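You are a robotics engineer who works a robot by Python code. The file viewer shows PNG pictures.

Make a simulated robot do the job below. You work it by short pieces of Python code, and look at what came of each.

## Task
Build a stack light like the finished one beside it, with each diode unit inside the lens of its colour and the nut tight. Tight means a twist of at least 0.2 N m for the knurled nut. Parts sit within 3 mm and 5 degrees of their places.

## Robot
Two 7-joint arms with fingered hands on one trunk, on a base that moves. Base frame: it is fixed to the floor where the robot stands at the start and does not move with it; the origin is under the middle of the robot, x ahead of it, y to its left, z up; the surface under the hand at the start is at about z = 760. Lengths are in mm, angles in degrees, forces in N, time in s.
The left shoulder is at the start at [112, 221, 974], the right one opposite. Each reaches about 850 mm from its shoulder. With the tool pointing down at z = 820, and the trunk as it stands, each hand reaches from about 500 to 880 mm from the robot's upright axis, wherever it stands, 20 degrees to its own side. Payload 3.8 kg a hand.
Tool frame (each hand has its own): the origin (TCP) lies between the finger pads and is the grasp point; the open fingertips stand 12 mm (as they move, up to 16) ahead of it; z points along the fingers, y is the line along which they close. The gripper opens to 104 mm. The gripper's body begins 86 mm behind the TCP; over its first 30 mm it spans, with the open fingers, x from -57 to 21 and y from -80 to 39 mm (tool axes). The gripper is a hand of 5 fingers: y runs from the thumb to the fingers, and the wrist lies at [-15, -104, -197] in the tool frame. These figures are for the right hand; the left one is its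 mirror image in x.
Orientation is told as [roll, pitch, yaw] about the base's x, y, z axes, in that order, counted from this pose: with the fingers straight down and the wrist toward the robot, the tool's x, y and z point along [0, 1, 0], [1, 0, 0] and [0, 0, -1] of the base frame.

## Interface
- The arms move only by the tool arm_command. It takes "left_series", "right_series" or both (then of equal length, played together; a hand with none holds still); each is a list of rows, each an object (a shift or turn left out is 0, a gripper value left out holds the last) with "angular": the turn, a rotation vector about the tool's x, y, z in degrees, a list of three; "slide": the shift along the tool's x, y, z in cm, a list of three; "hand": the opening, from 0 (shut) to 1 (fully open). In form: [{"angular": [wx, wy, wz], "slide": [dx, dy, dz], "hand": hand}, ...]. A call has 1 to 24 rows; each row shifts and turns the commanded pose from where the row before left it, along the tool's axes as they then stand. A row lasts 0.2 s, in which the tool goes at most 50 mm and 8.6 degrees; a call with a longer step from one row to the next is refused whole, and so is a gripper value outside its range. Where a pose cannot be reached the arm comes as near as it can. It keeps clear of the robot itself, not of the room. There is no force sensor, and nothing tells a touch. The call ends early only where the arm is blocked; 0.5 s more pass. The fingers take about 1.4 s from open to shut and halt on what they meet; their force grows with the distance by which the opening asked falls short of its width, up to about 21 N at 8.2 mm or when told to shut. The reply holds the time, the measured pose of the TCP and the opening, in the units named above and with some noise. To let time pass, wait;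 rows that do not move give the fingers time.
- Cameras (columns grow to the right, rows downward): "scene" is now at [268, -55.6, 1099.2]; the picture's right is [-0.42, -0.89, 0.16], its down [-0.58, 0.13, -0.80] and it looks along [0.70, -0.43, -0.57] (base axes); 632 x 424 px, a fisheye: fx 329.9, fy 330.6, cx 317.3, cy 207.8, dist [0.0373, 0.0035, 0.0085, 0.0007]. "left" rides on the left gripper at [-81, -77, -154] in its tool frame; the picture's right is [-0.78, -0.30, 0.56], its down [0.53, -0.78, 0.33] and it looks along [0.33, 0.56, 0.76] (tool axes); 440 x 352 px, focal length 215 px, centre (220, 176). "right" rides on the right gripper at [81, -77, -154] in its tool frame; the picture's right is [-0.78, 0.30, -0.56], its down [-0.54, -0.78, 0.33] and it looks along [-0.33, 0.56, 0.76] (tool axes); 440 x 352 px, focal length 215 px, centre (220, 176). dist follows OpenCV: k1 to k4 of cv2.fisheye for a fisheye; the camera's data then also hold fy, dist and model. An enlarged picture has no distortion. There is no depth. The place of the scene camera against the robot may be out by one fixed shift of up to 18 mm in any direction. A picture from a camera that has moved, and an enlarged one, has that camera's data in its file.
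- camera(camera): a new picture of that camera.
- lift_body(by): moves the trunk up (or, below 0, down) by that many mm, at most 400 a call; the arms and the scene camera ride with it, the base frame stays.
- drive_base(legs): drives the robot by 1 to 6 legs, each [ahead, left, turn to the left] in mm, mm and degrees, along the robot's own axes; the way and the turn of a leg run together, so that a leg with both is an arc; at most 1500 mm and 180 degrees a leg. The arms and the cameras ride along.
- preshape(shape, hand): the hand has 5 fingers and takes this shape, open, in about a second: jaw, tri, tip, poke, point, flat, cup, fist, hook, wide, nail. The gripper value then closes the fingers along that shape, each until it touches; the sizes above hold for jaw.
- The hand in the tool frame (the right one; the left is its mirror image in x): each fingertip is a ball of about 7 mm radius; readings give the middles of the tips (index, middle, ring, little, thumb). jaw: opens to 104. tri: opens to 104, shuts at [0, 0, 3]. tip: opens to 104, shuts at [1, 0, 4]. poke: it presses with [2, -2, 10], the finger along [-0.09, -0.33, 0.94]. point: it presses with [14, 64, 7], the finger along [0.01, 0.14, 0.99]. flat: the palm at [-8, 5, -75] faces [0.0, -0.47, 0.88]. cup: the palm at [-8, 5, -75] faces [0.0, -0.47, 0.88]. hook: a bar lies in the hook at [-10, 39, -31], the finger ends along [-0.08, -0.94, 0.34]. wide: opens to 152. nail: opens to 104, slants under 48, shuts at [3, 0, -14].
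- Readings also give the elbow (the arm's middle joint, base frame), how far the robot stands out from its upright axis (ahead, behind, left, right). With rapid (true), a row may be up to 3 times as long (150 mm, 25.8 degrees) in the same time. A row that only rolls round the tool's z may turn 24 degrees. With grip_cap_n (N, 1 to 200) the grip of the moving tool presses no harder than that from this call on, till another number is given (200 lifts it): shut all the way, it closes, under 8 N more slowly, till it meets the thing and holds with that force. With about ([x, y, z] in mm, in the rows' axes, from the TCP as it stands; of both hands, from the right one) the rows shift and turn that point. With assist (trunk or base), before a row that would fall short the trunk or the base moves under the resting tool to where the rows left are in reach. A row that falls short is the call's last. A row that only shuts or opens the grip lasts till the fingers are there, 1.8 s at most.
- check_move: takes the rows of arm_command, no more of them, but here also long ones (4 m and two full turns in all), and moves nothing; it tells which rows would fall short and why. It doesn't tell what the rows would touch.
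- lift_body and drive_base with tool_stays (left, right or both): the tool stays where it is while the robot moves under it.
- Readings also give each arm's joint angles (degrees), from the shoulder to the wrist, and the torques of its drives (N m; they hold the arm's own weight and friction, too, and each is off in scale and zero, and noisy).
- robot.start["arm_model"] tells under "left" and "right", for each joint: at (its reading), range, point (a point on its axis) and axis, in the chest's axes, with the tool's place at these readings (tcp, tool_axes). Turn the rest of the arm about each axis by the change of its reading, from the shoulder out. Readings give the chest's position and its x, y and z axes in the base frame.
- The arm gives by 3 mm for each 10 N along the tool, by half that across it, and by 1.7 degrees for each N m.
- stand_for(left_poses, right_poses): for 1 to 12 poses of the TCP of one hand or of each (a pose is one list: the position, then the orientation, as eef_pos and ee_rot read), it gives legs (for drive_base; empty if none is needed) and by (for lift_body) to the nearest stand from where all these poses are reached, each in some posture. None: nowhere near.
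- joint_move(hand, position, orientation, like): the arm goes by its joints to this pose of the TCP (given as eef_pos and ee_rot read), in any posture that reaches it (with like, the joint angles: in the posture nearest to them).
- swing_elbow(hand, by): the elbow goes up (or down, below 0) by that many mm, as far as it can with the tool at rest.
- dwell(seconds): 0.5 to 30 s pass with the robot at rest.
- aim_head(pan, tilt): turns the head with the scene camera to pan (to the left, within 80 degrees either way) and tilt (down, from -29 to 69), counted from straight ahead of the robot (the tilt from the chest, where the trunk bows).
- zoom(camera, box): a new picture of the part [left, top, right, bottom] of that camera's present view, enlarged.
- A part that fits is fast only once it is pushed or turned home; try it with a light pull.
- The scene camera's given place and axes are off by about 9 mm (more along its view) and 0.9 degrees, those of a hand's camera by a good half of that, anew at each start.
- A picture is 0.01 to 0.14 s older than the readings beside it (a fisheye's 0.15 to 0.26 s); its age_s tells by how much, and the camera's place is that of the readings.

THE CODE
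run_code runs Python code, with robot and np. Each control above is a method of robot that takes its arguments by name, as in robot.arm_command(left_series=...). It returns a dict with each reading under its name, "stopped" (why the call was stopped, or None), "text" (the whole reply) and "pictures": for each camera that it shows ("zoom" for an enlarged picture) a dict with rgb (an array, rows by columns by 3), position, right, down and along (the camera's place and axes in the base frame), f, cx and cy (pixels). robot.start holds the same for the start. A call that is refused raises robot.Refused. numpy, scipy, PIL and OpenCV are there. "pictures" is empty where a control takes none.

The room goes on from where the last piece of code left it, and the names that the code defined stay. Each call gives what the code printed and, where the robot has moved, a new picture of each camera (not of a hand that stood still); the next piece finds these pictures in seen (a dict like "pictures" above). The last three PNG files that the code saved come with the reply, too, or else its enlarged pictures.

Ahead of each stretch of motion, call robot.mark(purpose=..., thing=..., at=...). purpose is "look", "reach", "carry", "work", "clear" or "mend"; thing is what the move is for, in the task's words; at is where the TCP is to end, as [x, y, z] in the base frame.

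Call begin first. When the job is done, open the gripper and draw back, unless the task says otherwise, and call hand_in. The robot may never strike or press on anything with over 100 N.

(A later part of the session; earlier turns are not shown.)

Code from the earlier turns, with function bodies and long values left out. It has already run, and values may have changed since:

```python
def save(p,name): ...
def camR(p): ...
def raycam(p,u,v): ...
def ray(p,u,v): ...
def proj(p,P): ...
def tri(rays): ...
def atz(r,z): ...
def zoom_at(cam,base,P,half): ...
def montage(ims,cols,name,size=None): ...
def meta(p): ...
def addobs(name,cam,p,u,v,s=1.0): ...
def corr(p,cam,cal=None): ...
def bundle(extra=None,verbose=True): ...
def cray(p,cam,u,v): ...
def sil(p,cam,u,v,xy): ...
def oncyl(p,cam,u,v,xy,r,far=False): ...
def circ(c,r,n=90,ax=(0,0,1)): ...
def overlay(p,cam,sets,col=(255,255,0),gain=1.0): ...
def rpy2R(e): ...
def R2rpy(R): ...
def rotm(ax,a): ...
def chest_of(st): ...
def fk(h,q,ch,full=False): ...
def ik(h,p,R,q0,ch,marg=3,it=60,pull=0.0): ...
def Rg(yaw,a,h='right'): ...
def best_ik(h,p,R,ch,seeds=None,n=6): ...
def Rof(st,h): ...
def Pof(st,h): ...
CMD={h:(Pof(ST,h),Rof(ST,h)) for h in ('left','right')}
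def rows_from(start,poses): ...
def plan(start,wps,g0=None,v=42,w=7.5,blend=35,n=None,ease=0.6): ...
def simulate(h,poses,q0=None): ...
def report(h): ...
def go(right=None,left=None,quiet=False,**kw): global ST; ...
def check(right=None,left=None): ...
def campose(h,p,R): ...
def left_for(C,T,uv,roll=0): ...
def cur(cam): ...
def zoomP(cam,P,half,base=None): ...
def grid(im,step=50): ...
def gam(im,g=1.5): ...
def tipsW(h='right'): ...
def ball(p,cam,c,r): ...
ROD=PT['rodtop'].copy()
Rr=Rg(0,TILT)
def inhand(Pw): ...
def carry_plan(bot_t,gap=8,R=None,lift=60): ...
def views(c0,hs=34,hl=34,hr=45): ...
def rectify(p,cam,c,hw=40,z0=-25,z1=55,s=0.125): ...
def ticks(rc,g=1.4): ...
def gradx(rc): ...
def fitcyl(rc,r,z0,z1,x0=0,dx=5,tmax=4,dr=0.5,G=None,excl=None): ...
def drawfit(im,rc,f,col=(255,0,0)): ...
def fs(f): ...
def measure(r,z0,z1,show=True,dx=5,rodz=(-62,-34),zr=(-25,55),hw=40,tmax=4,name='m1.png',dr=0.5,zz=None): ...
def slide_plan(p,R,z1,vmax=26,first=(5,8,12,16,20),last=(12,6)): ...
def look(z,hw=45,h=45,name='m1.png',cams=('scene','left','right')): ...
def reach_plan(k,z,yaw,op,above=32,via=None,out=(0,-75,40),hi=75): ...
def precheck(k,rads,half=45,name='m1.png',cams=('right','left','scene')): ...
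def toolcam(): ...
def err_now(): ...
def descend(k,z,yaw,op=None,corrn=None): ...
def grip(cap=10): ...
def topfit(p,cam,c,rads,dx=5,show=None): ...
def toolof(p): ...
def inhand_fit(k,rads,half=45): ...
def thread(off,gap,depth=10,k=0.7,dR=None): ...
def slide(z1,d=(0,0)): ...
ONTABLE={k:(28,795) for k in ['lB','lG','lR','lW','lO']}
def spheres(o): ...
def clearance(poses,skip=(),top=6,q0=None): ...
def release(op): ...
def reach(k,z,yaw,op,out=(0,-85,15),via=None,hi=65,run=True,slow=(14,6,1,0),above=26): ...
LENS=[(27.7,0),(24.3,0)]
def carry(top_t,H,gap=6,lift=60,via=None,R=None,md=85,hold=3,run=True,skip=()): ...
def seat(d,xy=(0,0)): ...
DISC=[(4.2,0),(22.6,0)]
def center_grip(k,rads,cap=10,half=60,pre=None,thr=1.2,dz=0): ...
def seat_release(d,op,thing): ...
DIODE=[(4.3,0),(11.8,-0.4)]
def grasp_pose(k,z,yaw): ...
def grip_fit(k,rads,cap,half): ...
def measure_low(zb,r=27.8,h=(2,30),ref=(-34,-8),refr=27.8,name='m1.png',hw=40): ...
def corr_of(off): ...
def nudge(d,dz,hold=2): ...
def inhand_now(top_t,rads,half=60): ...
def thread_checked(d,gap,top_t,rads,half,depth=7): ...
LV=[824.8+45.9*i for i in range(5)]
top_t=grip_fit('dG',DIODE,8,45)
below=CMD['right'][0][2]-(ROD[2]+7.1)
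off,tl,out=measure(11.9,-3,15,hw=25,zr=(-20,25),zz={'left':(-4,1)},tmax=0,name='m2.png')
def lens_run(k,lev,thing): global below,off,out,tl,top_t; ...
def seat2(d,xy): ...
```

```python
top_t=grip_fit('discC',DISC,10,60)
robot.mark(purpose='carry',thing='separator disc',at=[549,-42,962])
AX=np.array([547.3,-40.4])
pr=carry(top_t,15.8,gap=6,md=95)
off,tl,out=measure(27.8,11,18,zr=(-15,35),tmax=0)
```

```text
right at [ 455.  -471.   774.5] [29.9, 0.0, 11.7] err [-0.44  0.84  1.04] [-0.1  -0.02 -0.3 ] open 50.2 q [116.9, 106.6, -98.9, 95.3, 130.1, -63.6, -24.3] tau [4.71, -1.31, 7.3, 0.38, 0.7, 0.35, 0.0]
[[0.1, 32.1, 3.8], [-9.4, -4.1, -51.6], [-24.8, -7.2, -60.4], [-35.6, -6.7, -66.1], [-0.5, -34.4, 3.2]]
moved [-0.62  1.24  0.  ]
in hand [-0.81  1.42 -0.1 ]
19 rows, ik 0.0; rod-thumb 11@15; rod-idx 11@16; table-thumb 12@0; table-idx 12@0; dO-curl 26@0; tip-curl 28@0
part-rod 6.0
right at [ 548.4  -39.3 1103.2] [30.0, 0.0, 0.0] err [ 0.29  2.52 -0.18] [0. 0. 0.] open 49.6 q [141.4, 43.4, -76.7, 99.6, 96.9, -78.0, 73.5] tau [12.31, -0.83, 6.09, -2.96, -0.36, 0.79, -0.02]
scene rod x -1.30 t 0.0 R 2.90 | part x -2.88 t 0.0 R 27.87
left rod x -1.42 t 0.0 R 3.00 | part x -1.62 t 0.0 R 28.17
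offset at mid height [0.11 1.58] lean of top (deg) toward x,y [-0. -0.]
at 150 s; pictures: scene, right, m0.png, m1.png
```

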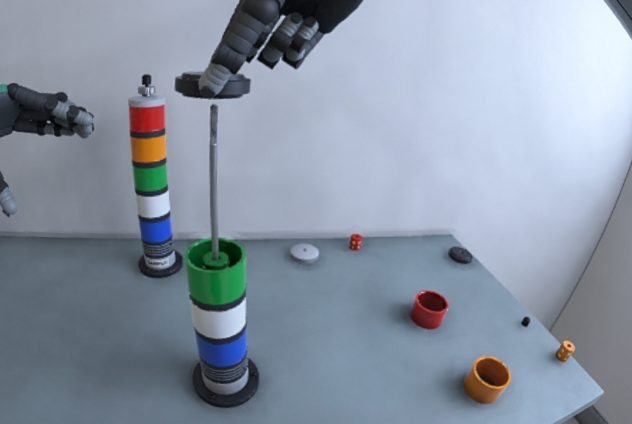

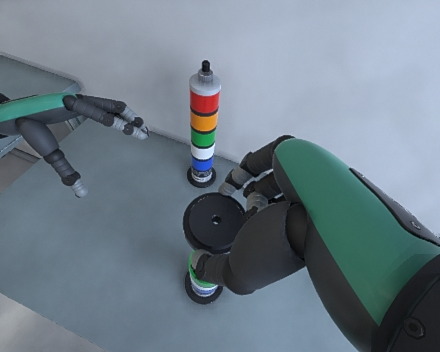

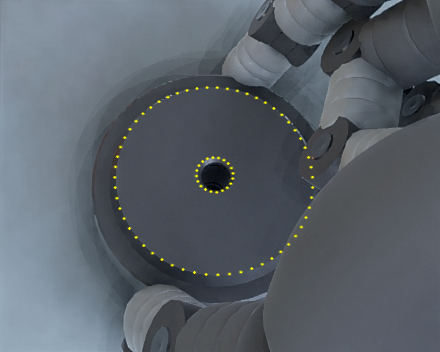

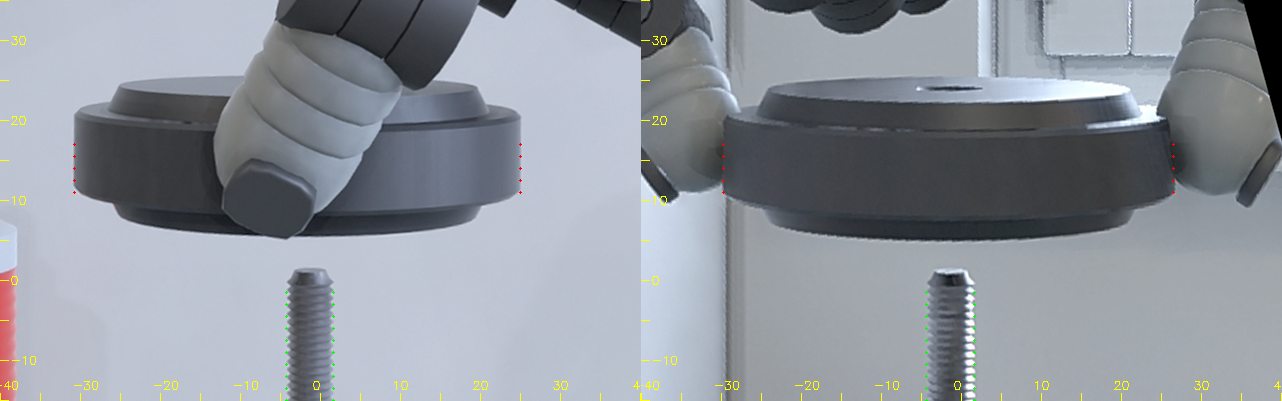

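```python
below=CMD['right'][0][2]-(ROD[2]+6.6)
ok=thread_checked((0.1,-0.8),6.6,top_t,DISC,60,depth=6.5)
off,tl,out=measure(27.8,-1,6,zr=(-20,25),tmax=0,name='m2.png')
if ok and np.linalg.norm(off)<1.3:
    slide(LV[3]-15.8+below-0.5,-0.7*off)
    look(LV[3]-8,hw=40,h=35,cams=('scene','left'))
```

```text
right at [ 548.1  -42.2 1088.8] [30.1, 0.0, -0.1] err [-0.11  0.42 -1.48] [ 0.1 -0.  -0.1] open 49.6 q [140.1, 44.8, -76.9, 101.8, 96.0, -76.9, 74.1] tau [11.88, -1.03, 6.15, -3.08, -0.46, 0.67, -0.05]
in-hand before/after [ 0.34 -0.62] [ 0.28 -0.62]
scene rod x -1.54 t 0.0 R 2.95 | part x -1.44 t 0.0 R 27.92
left rod x -1.24 t 0.0 R 3.05 | part x -1.50 t 0.0 R 27.92
offset at mid height [ 0.27 -0.1 ] lean of top (deg) toward x,y [-0. -0.]
right at [547.2 -42.  961.9] [30.1, 0.0, -0.1] err [-0.82  0.55  0.4 ] [ 0.1 -0.  -0.1] open 49.6 q [130.3, 53.4, -84.7, 118.5, 83.5, -64.3, 81.6] tau [11.48, -0.54, 6.42, -2.58, -0.42, 0.32, -0.11]
at 154 s; pictures: scene, right, m2.png, m1.png
```

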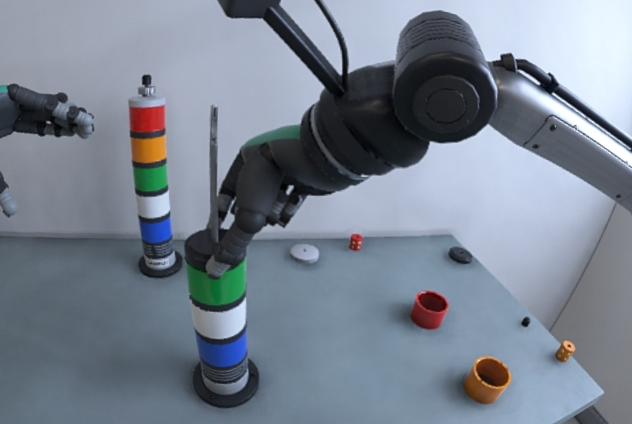

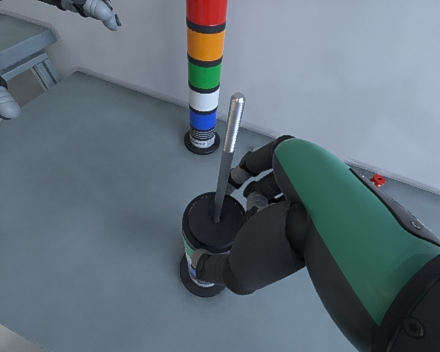

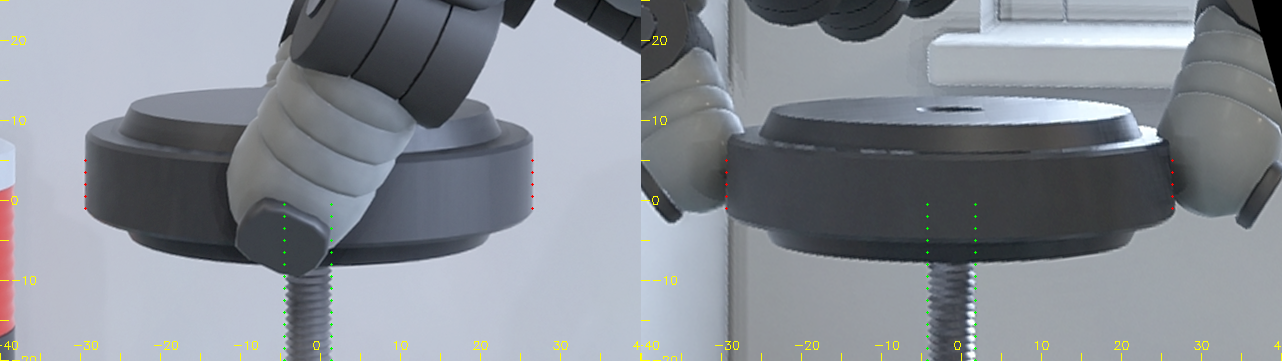

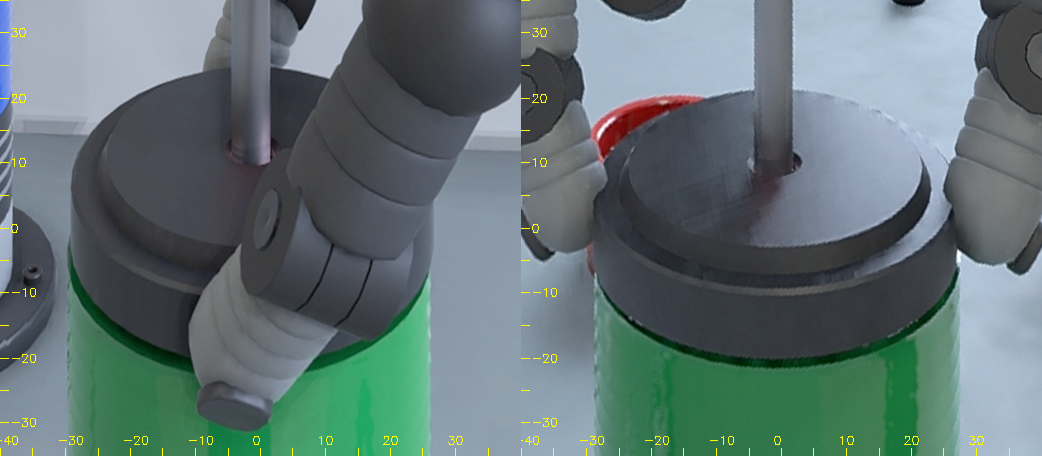

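```python
seat_release(1.4,0.70,'separator disc')
STACK=[(41,766),(28,LV[3])]
robot.mark(purpose='reach',thing='orange diode unit',at=[433,-558,780])
pr=reach('dO',777,-20,0.40,out=(-5,-85,0),hi=70)
precheck('dO',DIODE,cams=('right','left'))
look(LV[3]-8,hw=40,h=30,name='m2.png',cams=('scene','left'))
```

```text
19 rows, ik 0.0; dO-thumb 6@16; stack-thumb 8@0; dO-idx 9@17; stack-idx 9@0; table-thumb 11@18; table-idx 11@18
right at [ 432.1 -557.4  780.5] [29.8, 0.0, -20.1] err [-1.35  0.74  0.04] [-0.19  0.07 -0.1 ] open 42.3 q [127.5, 120.4, -101.9, 99.9, 110.9, -55.6, 2.3] tau [1.02, -3.83, 7.14, 1.34, 0.45, 0.77, -0.05]
err cam [-2.01 -1.14  2.04] err reading [-1.35  0.74  0.04]
at 160 s; pictures: scene, right, m1.png, m2.png
```

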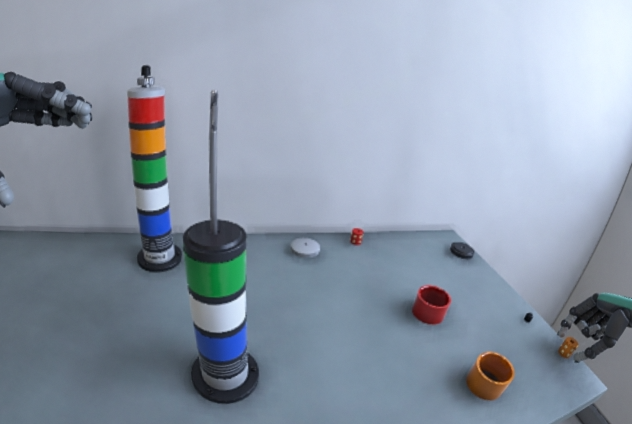

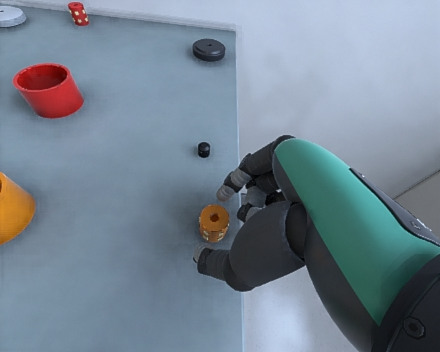

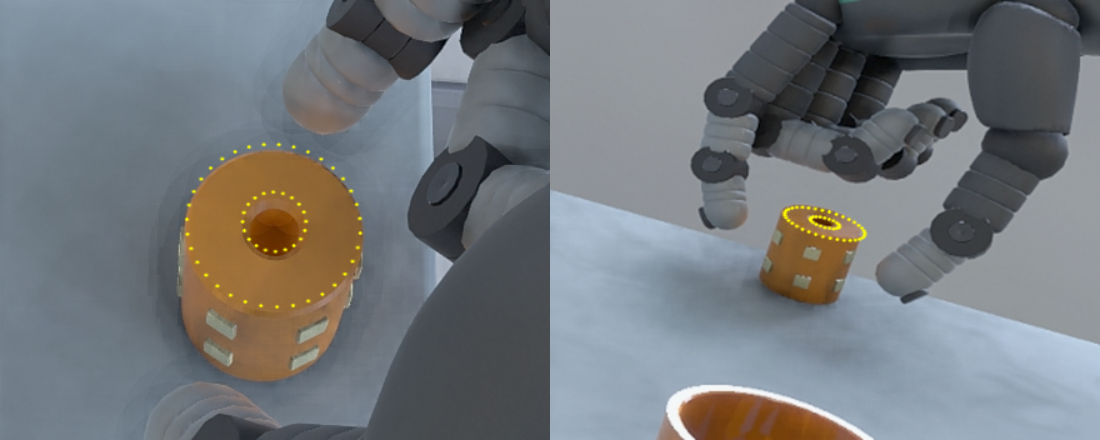

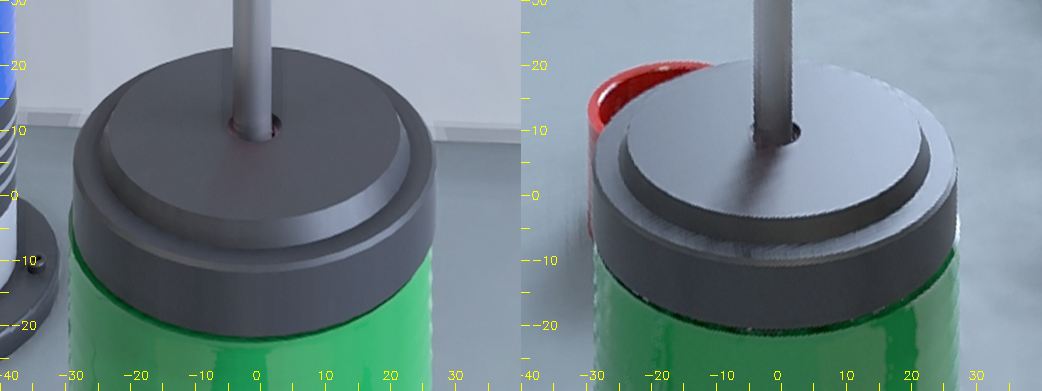

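```python
top_t=grip_fit('dO',DIODE,8,45)
robot.mark(purpose='carry',thing='orange diode unit',at=[549,-42,984])
AX=np.array([547.6,-40.7])
pr=carry(top_t,27.8,gap=5.5,md=85)
off,tl,out=measure(11.9,10,31,hw=25,zr=(-10,40),zz={'left':(9,14)},tmax=0)
```

```text
right at [ 432.  -557.3  780.4] [29.8, -0.1, -20.1] err [-1.45  0.84 -0.06] [-0.22 -0.03 -0.1 ] open 22.4 q [127.5, 120.4, -101.9, 100.0, 110.9, -55.5, 2.3] tau [1.46, -4.24, 7.6, 0.97, 0.47, 0.68, 0.03]
[[-0.4, 16.8, 3.5], [-9.6, -3.4, -51.1], [-24.6, -7.1, -60.0], [-36.0, -6.9, -66.0], [-0.6, -17.1, 1.6]]
moved [-0.02 -0.86  0.  ]
in hand [0.83 1.85 3.38]
21 rows, ik 0.0; rod-idx 19@17; table-thumb 19@0; rod-thumb 19@17; table-idx 19@0; table-curl 37@0; rod-curl 50@17
part-rod 5.5
right at [ 545.9  -43.1 1115.3] [30.3, 0.2, -0.1] err [-0.87 -0.55  3.9 ] [ 0.3  0.2 -0.1] open 22.8 q [141.6, 42.6, -74.1, 97.9, 97.2, -80.3, 73.0] tau [12.3, -0.95, 5.89, -2.95, -0.38, 0.77, -0.04]
scene rod x -1.12 t 0.0 R 2.90 | part x -1.32 t 0.0 R 11.91
left rod x -1.36 t 0.0 R 3.00 | part x 0.72 t 0.0 R 11.96
offset at mid height [-2.1   0.22] lean of top (deg) toward x,y [-0. -0.]
at 167 s; pictures: scene, right, m0.png, m1.png
```

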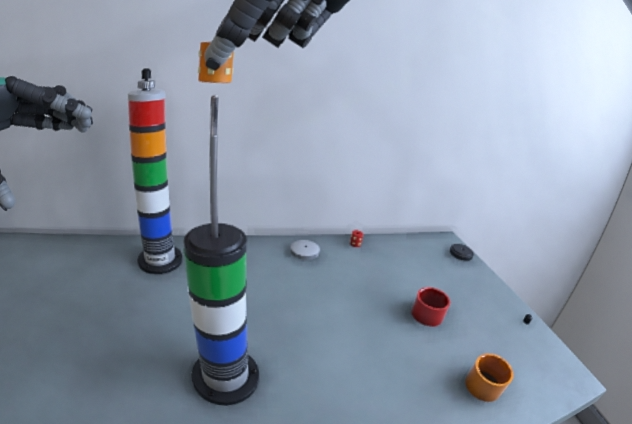

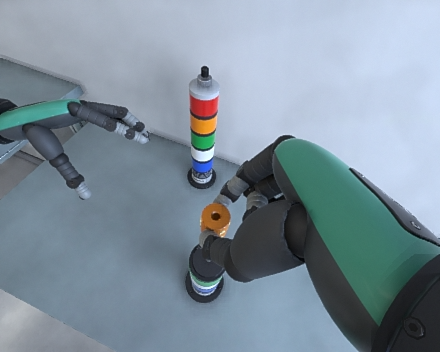

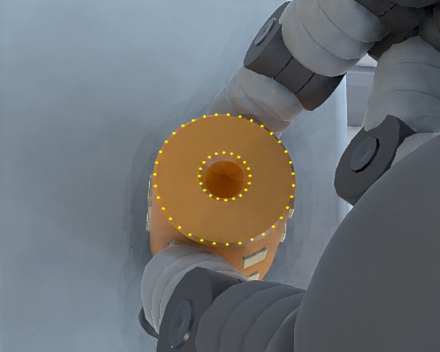

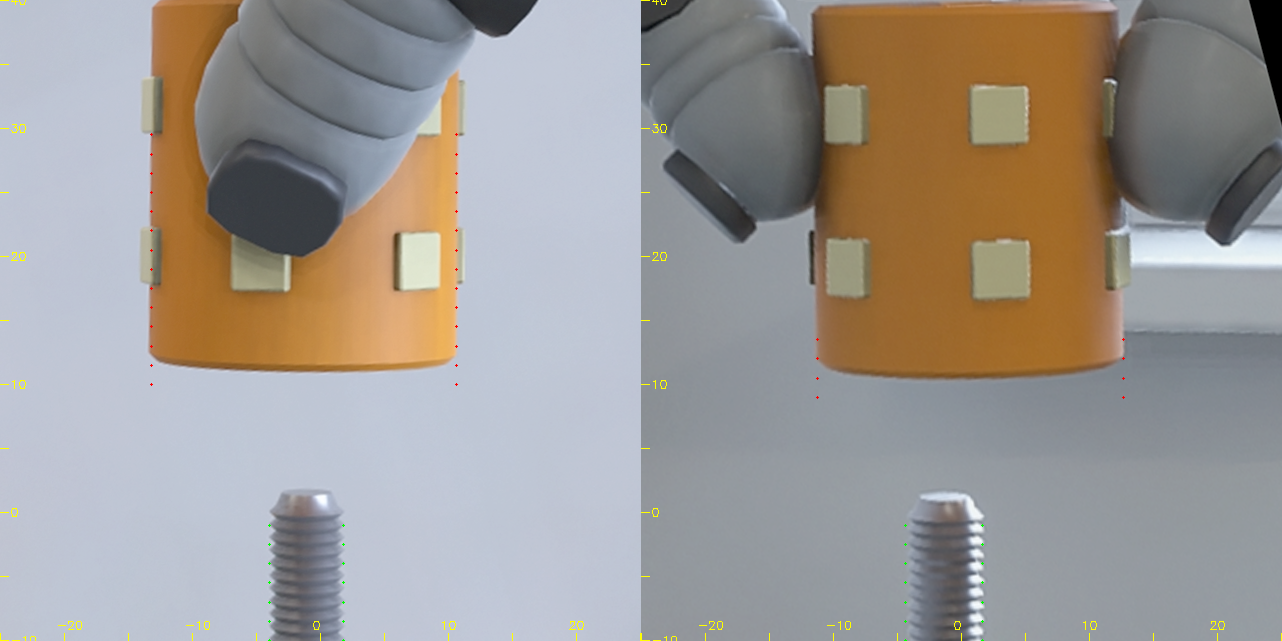

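```python
nudge((1.8,-0.3),4.5)
off,tl,out=measure(11.9,6,26,hw=25,zr=(-10,35),zz={'left':(6,10)},tmax=0)
```

```text
right at [ 547.9  -43.7 1108.6] [30.3, 0.2, -0.1] err [-0.67 -0.85  1.7 ] [ 0.3  0.2 -0.1] open 22.8 q [140.9, 43.0, -74.3, 98.5, 96.7, -79.8, 73.1] tau [12.0, -1.29, 5.77, -2.98, -0.36, 0.79, 0.04]
scene rod x -1.42 t 0.0 R 2.90 | part x -0.78 t 0.0 R 11.81
left rod x -1.30 t 0.0 R 3.00 | part x -1.38 t 0.0 R 11.91
offset at mid height [ 0.12 -0.64] lean of top (deg) toward x,y [-0. -0.]
at 168 s; pictures: scene, right, m1.png
```

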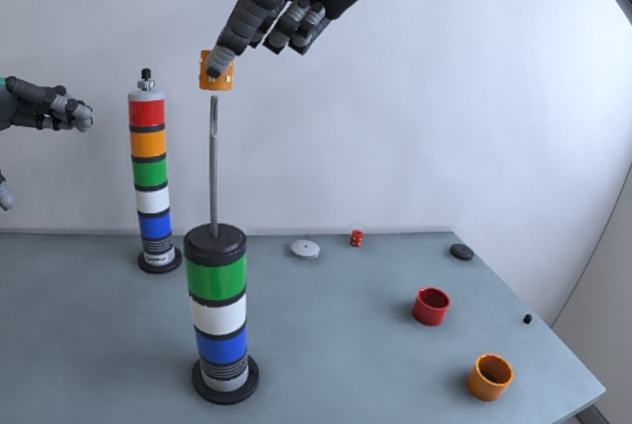

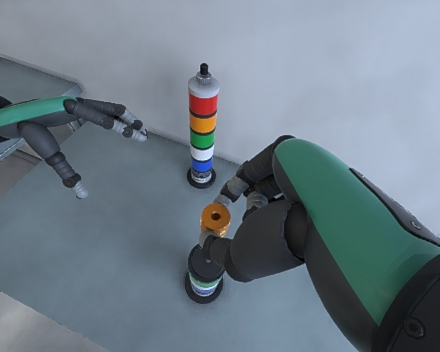

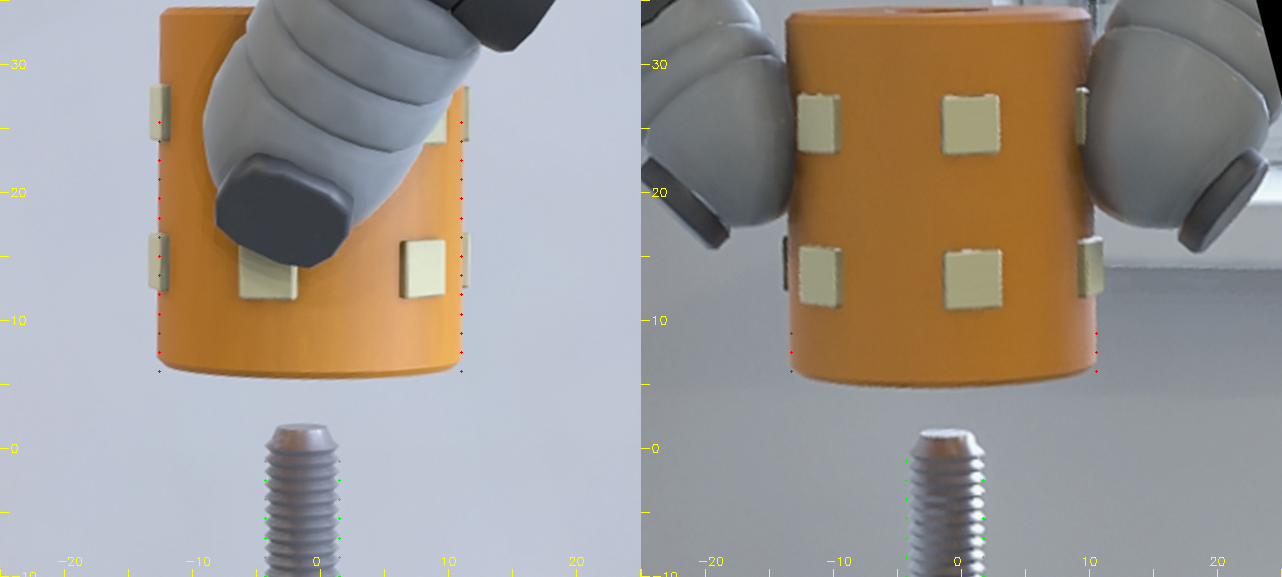

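```python
below=CMD['right'][0][2]-(ROD[2]+4.5)+0.7
ok=thread_checked((0.0,0.5),4.2,top_t,DIODE,45)
off,tl,out=measure(11.9,-3,15,hw=25,zr=(-15,25),zz={'left':(-4,1)},tmax=0,name='m2.png')
if ok and np.linalg.norm(off)<1.3:
    slide(LV[3]+0.3+below-0.3,-0.7*off)
    look(LV[3]+14,hw=35,h=30,cams=('scene','left'))
```

```text
right at [ 548.3  -41.3 1096.3] [30.3, 0.2, -0.1] err [-0.27  1.05  0.6 ] [ 0.3  0.2 -0.1] open 22.9 q [139.7, 43.8, -74.5, 100.5, 95.8, -78.7, 74.0] tau [11.73, -1.66, 5.86, -3.17, -0.52, 0.9, -0.05]
in-hand before/after [-0.08 -0.2 ] [-0.2  0.1]
scene rod x -1.24 t 0.0 R 2.95 | part x -1.92 t 0.0 R 11.71
left rod x -1.30 t 0.0 R 3.00 | part x -2.10 t 0.0 R 11.61
offset at mid height [0.76 0.67] lean of top (deg) toward x,y [-0. -0.]
right at [548.1 -41.6 985.2] [29.8, 0.1, -0.2] err [0.06 1.22 1.08] [-0.2  0.1 -0.2] open 23.4 q [129.4, 51.9, -80.2, 116.1, 85.3, -68.0, 80.1] tau [10.58, -1.29, 5.39, -1.93, -0.28, 0.28, -0.03]
at 172 s; pictures: scene, right, m2.png, m1.png
```

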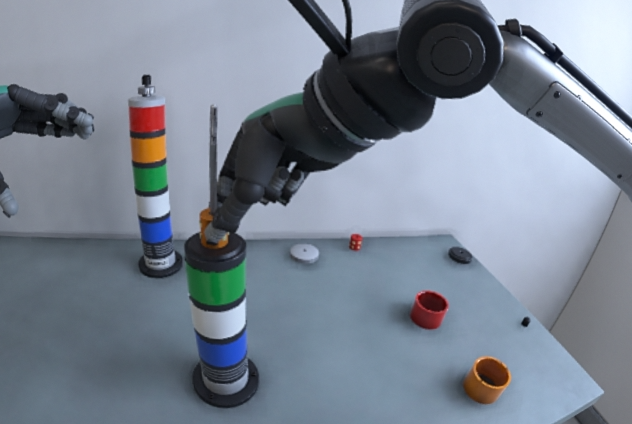

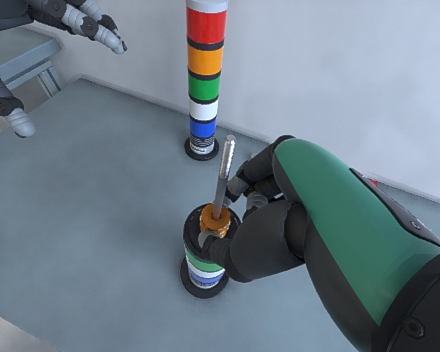

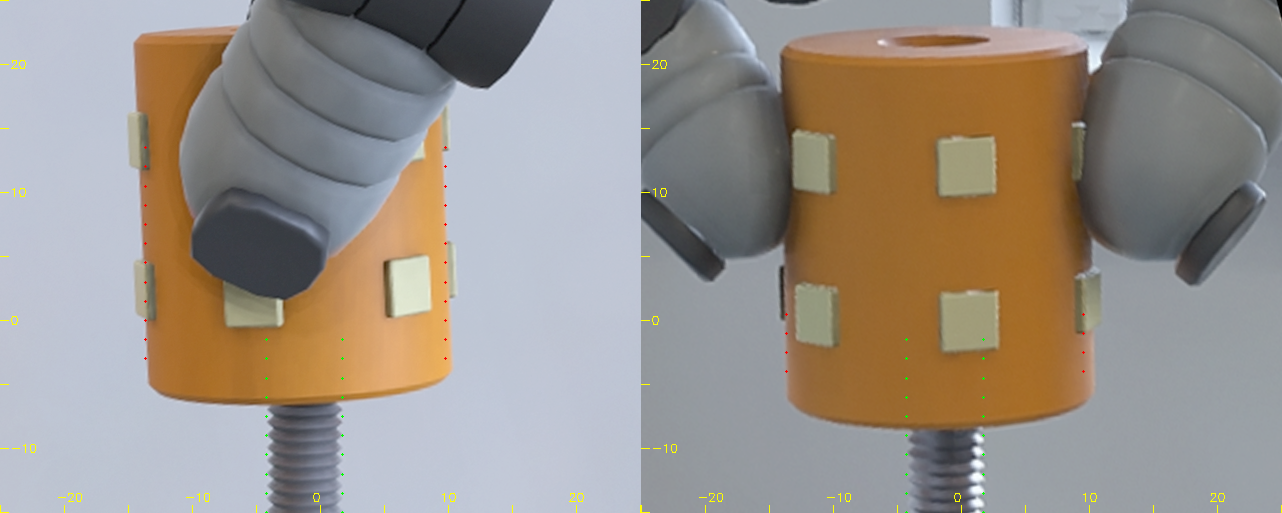

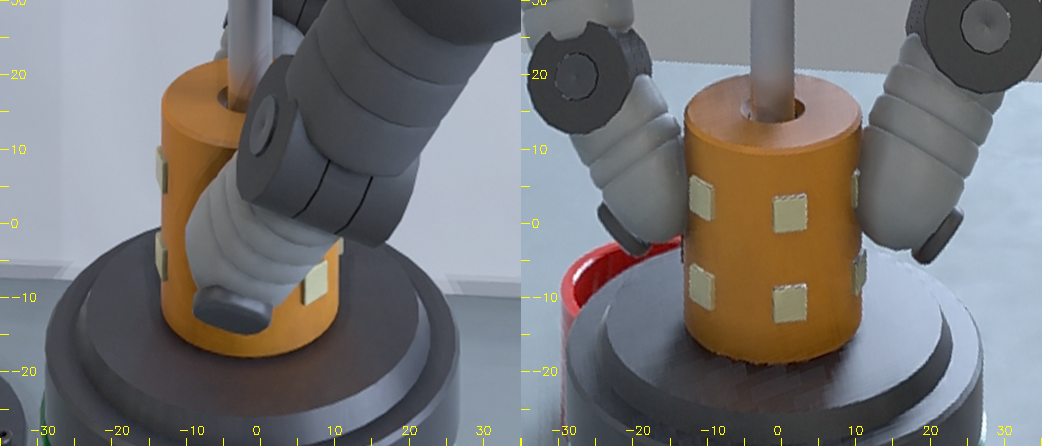

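```python
seat_release(0,0.40,'orange diode unit')
STACK=[(41,766),(28,LV[3]),(13,LV[3]+28)]
robot.mark(purpose='reach',thing='orange lens',at=[447,-370,786])
pr=reach('lO',783,8,0.72,out=(-5,-85,0),hi=70)
precheck('lO',LENS,half=60,cams=('right','left'))
```

```text
15 rows, ik 0.0; lO-curl 5@14; lO-thumb 7@13; stack-thumb 8@0; stack-idx 9@0; lO-idx 11@12; table-thumb 17@14
right at [ 447.1 -369.3  787.4] [30.0, 0.0, 7.7] err [-0.02  1.28  0.94] [ 0.   0.  -0.3] open 70.8 q [116.4, 112.5, -97.3, 118.8, 118.4, -52.4, -2.3] tau [3.29, -0.77, 6.78, 0.69, 0.46, 0.72, 0.0]
err cam [-0.98 -0.96  0.02] err reading [-0.02  1.28  0.94]
at 177 s; pictures: scene, right, m1.png
```

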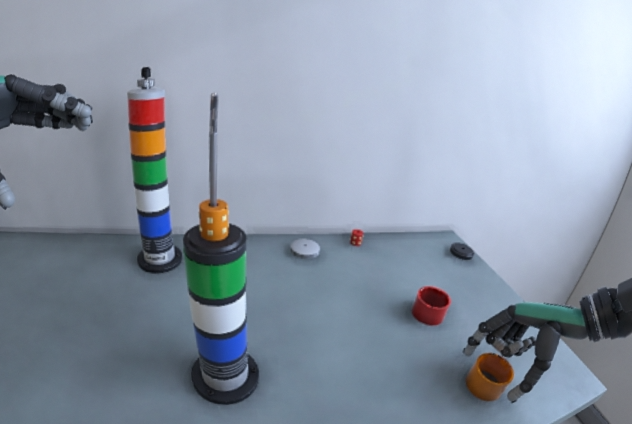

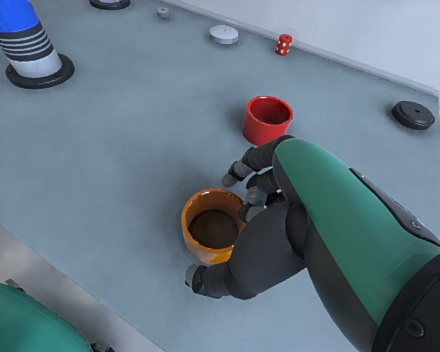

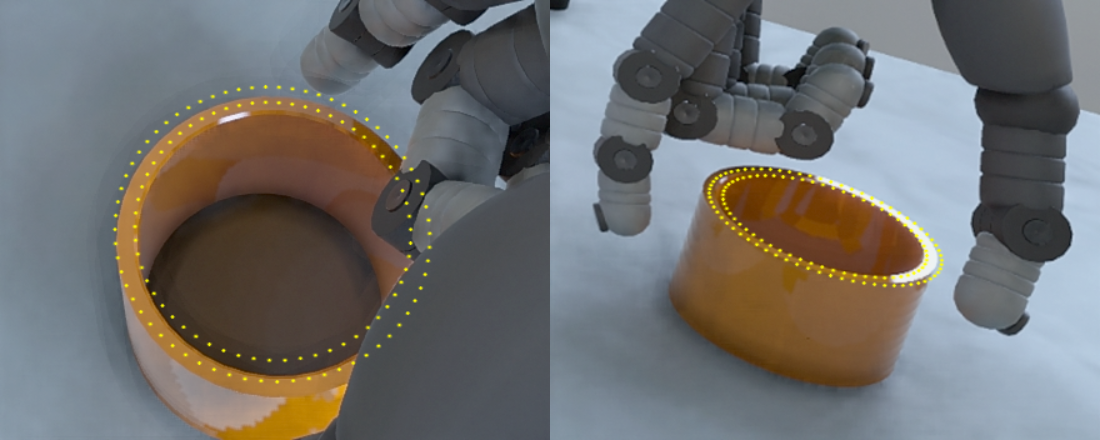

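```python
lens_run('lO',3,'orange lens')
```

```text
right at [ 447.2 -369.3  787.5] [30.0, 0.0, 7.7] err [0.08 1.28 1.04] [ 0.   0.  -0.3] open 49.7 q [116.5, 112.5, -97.3, 118.8, 118.4, -52.4, -2.3] tau [3.34, -1.57, 6.68, 0.62, 0.46, 0.71, 0.0]
[[0.2, 31.1, 4.0], [-9.3, -2.9, -51.8], [-25.0, -7.4, -60.0], [-36.0, -8.0, -65.8], [0.1, -34.0, 1.9]]
moved [-1.46 -1.4   0.  ]
in hand [-2.25  0.61  7.74]
16 rows, ik 0.0; table-thumb 25@0; table-idx 25@0; rod-thumb 25@14; rod-idx 26@15; table-curl 43@0; rod-curl 56@15
part-rod 8.0
right at [ 549.   -42.7 1118.4] [30.0, -0.1, -0.2] err [-0.85 -1.39  0.35] [-0.  -0.1 -0.2] open 49.6 q [141.2, 41.7, -73.3, 96.5, 96.7, -81.1, 72.4] tau [12.03, -0.74, 5.82, -2.92, -0.36, 0.8, -0.02]
scene rod x -1.30 t 0.0 R 2.90 | part x -0.42 t 0.6 R 27.58
left rod x -1.48 t 0.0 R 3.00 | part x -1.44 t 0.0 R 27.57
offset at mid height [ 0.01 -0.88] lean of top (deg) toward x,y [ 0.03 -0.6 ]
right at [549.3 -41.2 992.7] [30.1, 0.0, -0.2] err [-0.5  -0.2  -0.66] [ 0.1 -0.  -0.2] open 49.0 q [128.9, 51.0, -78.1, 114.8, 85.6, -69.6, 79.5] tau [12.34, -0.52, 6.62, -2.14, -0.45, 0.79, -0.03]
scene ref x -1.60 t 0.0 R 27.97 | part x -1.52 t 0.0 R 27.97
left ref x -1.00 t 0.0 R 27.87 | part x -2.00 t 0.0 R 27.97
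offset [ 1.01 -0.09]
at 184 s; pictures: scene, right, m0.png, m2.png, m1.png
```

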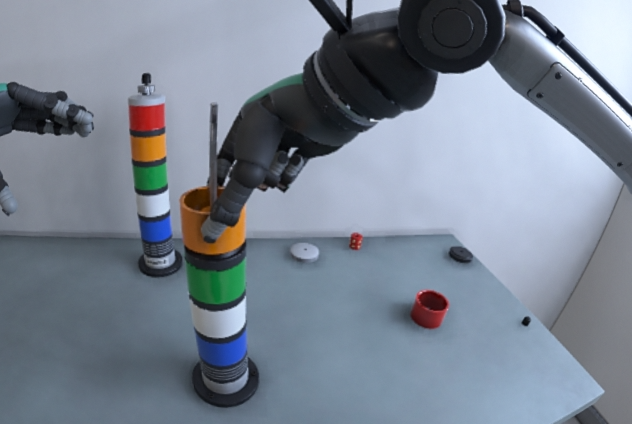

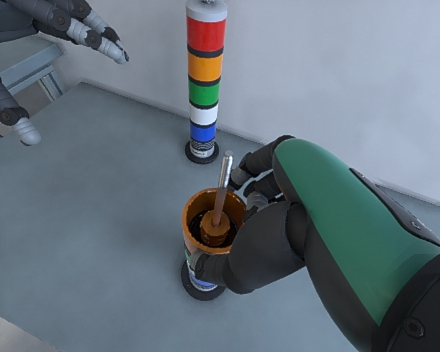

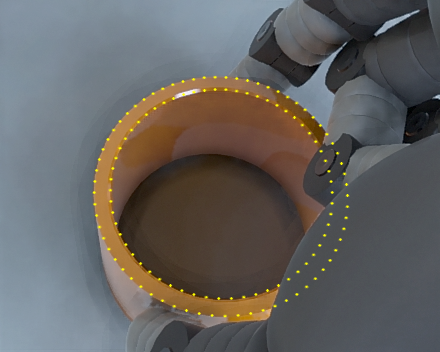

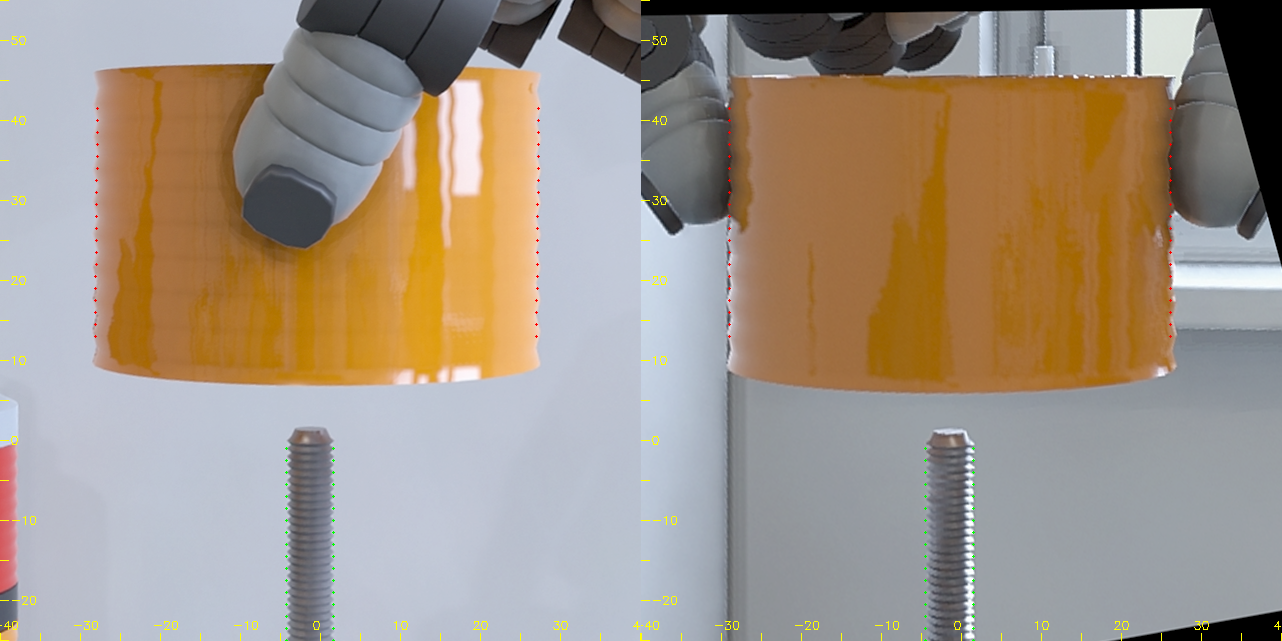

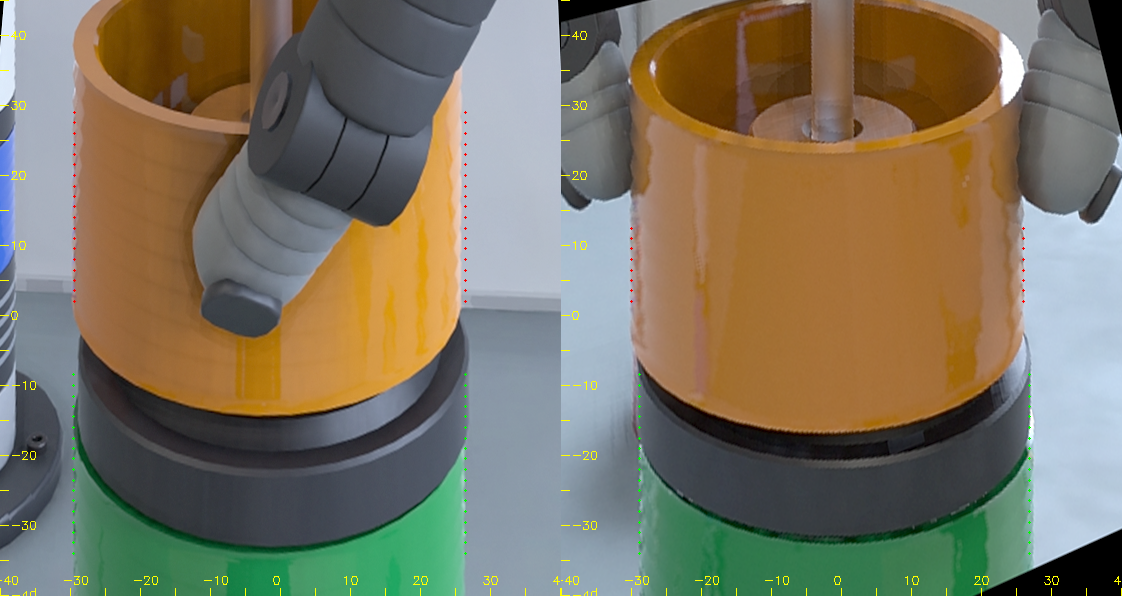

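```python
seat2(5.2,(-0.9,-0.6))
seat_release(0,0.70,'orange lens')
STACK=[(41,766),(28,LV[3]+33)]
robot.mark(purpose='reach',thing='separator disc',at=[746,-559,773])
pr=reach('discD',770,-48,0.72,out=(5,-85,0),hi=70)
precheck('discD',DISC,half=60,cams=('right','left'))
look(LV[3]+10,hw=40,h=40,name='m2.png',cams=('scene','left'))
```

```text
right at [547.8 -41.3 987.9] [30.1, 0.1, -0.2] err [-1.1   0.3  -0.26] [ 0.1  0.1 -0.2] open 48.5 q [128.4, 51.4, -78.2, 115.6, 85.1, -69.3, 79.9] tau [11.57, -1.15, 6.26, -2.26, -0.33, 0.58, 0.01]
20 rows, ik 0.0; table-thumb 4@19; table-idx 4@19; stack-thumb 6@0; discD-thumb 8@18; stack-curl 10@0; discD-idx 10@18
right at [ 744.6 -560.5  775.5] [30.1, -0.2, -48.2] err [-1.16 -0.93  2.04] [-0.08 -0.21 -0.2 ] open 78.1 q [102.9, 61.4, -84.1, 50.2, 84.2, -40.3, 48.9] tau [14.1, 2.09, 5.29, 0.6, -0.03, 0.92, 0.0]
err cam [-1.05 -1.07  2.05] err reading [-1.16 -0.93  2.04]
at 191 s; pictures: scene, right, m1.png, m2.png
```

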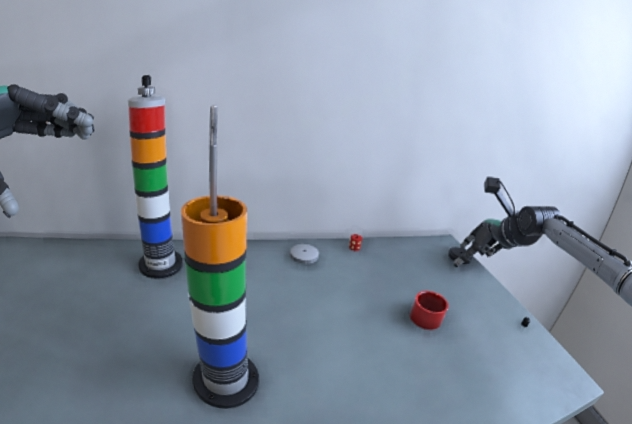

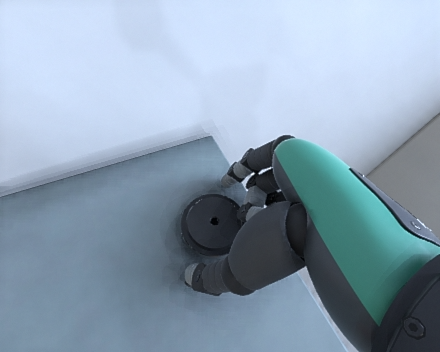

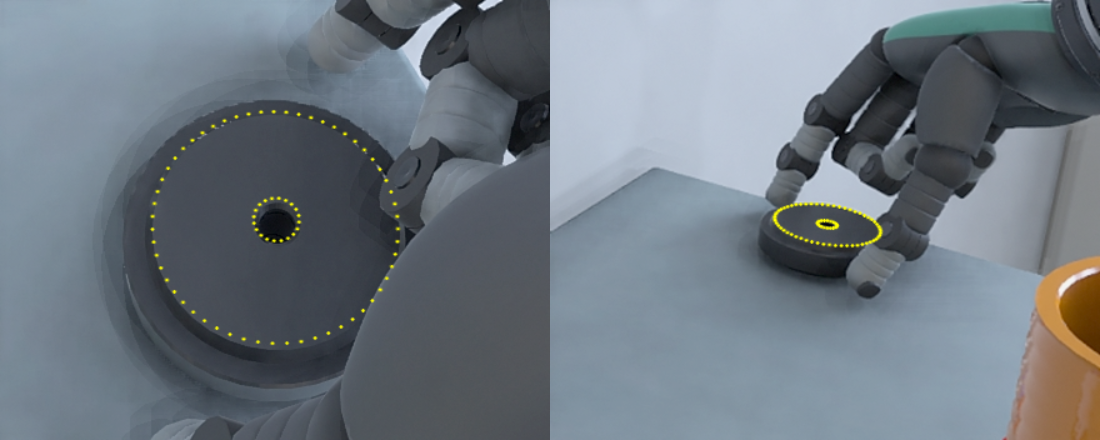

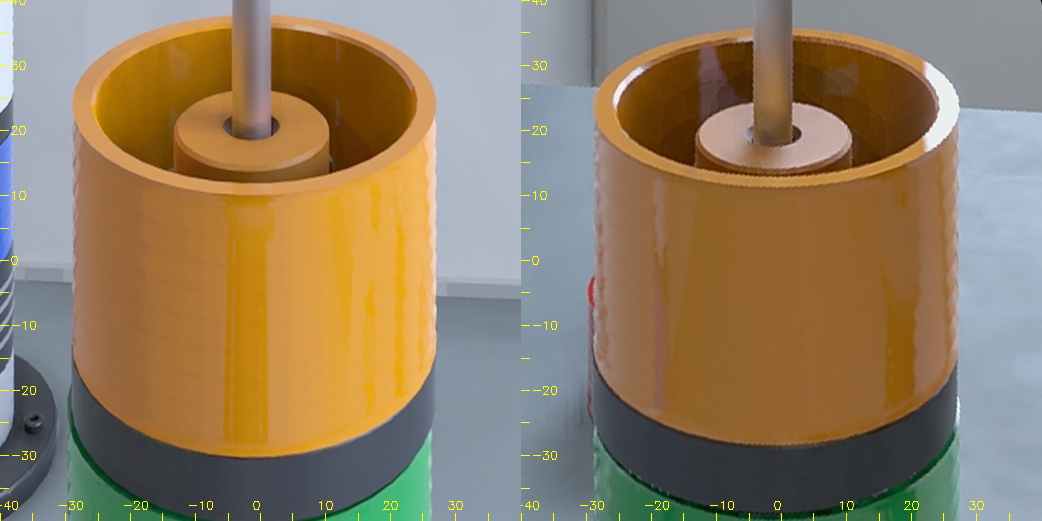

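```python
p,R=CMD['right'];q=p+[0,0,-1.8]
go(right=[(q,R,0.64),(q,R,0.0)],grip_cap_n=10)
top_t=inhand_fit('discD',DISC,half=60);print('in hand',Rr@top_t);del ONTABLE['discD']
robot.mark(purpose='carry',thing='separator disc',at=[549,-42,1008])
pr=carry(top_t,15.8,gap=6,md=95)
off,tl,out=measure(27.8,12,18,zr=(-15,35),tmax=0)
```

```text
right at [ 744.7 -559.8  772.8] [30.1, -0.2, -48.2] err [-1.06 -0.23  1.14] [-0.08 -0.21 -0.2 ] open 48.3 q [102.7, 61.2, -84.1, 50.0, 84.3, -40.1, 48.8] tau [14.46, 1.97, 5.65, 0.21, -0.05, 0.93, 0.0]
moved [-4.4   2.08  0.  ]
in hand [-4.69  1.14  1.52]
21 rows, ik 0.0; rod-thumb 9@17; table-thumb 10@0; table-idx 10@0; rod-idx 12@17; table-curl 29@0; rod-curl 42@17
part-rod 6.0
right at [ 552.3  -40.4 1099.7] [30.3, 0.1, 0.1] err [ 0.01  1.44 -2.07] [0.3 0.1 0.1] open 48.2 q [138.5, 43.3, -74.5, 99.5, 95.3, -78.4, 73.0] tau [12.1, -1.11, 5.95, -2.61, -0.43, 0.88, -0.02]
scene rod x -1.42 t 0.0 R 2.90 | part x -1.98 t 0.0 R 27.97
left rod x -1.36 t 0.0 R 3.05 | part x -1.38 t 0.0 R 27.97
offset at mid height [-0.01  0.56] lean of top (deg) toward x,y [-0. -0.]
at 199 s; pictures: scene, right, m0.png, m1.png
```

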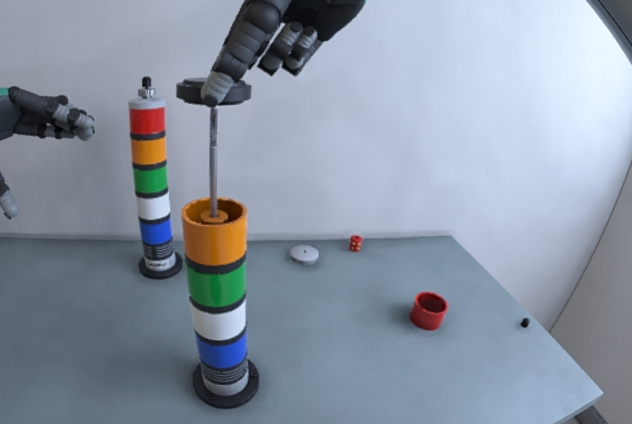

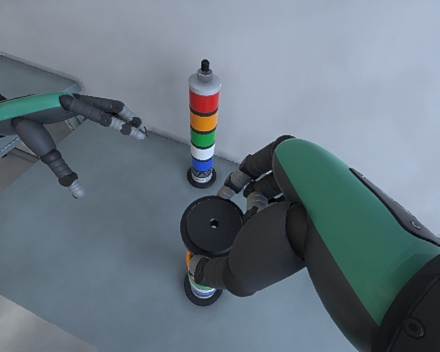

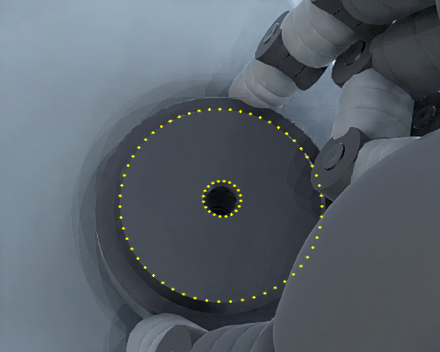

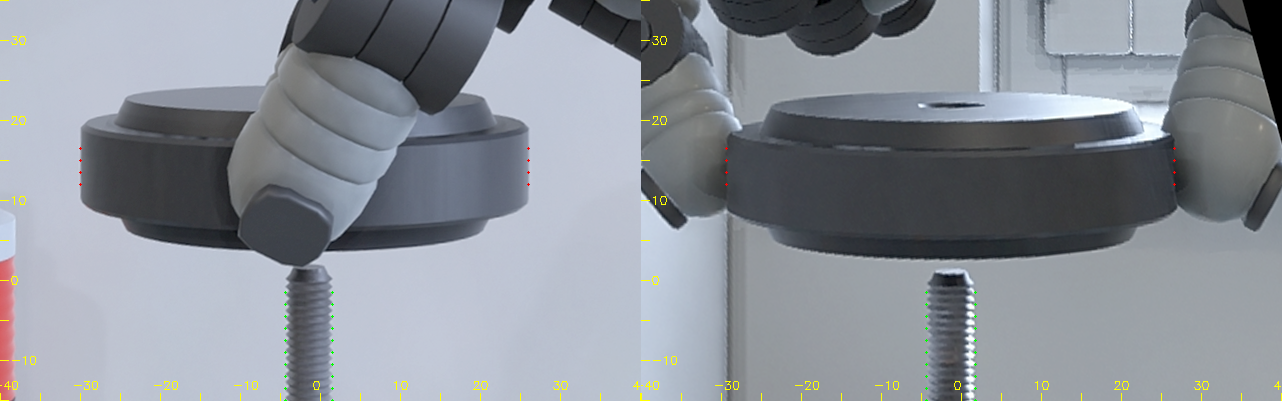

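```python
below=CMD['right'][0][2]-(ROD[2]+4.2)-1.5
ok=thread_checked((0.0,0.0),4.7,top_t,DISC,60,depth=7)
off,tl,out=measure(27.8,-1,5,zr=(-20,25),tmax=0,name='m2.png')
if ok and np.linalg.norm(off)<1.3:
    slide(LV[4]+0.3-15.8+below-0.8,-0.7*off)
    look(LV[4]-8,hw=40,h=30,cams=('scene','left'))
```

```text
right at [ 551.6  -41.  1088.9] [30.3, 0.0, 0.1] err [-0.69  0.84 -1.17] [0.3 0.  0.1] open 48.2 q [137.4, 44.3, -74.7, 101.5, 94.5, -77.4, 73.7] tau [12.28, -0.93, 6.13, -2.75, -0.4, 0.83, -0.02]
in-hand before/after [-0.02  0.22] [-0.08 -0.08]
scene rod x -1.42 t 0.0 R 2.90 | part x -1.62 t 0.0 R 27.87
left rod x -1.36 t 0.0 R 3.00 | part x -1.02 t 0.0 R 27.92
offset at mid height [-0.35  0.2 ] lean of top (deg) toward x,y [-0. -0.]
right at [ 552.   -42.3 1007.2] [30.3, 0.0, 0.1] err [-0.53 -0.32  0.52] [0.3 0.  0.1] open 47.9 q [131.3, 50.4, -79.3, 112.7, 87.9, -69.3, 78.1] tau [11.62, -1.81, 6.42, -2.81, -0.4, 0.57, -0.05]
at 203 s; pictures: scene, right, m2.png, m1.png
```

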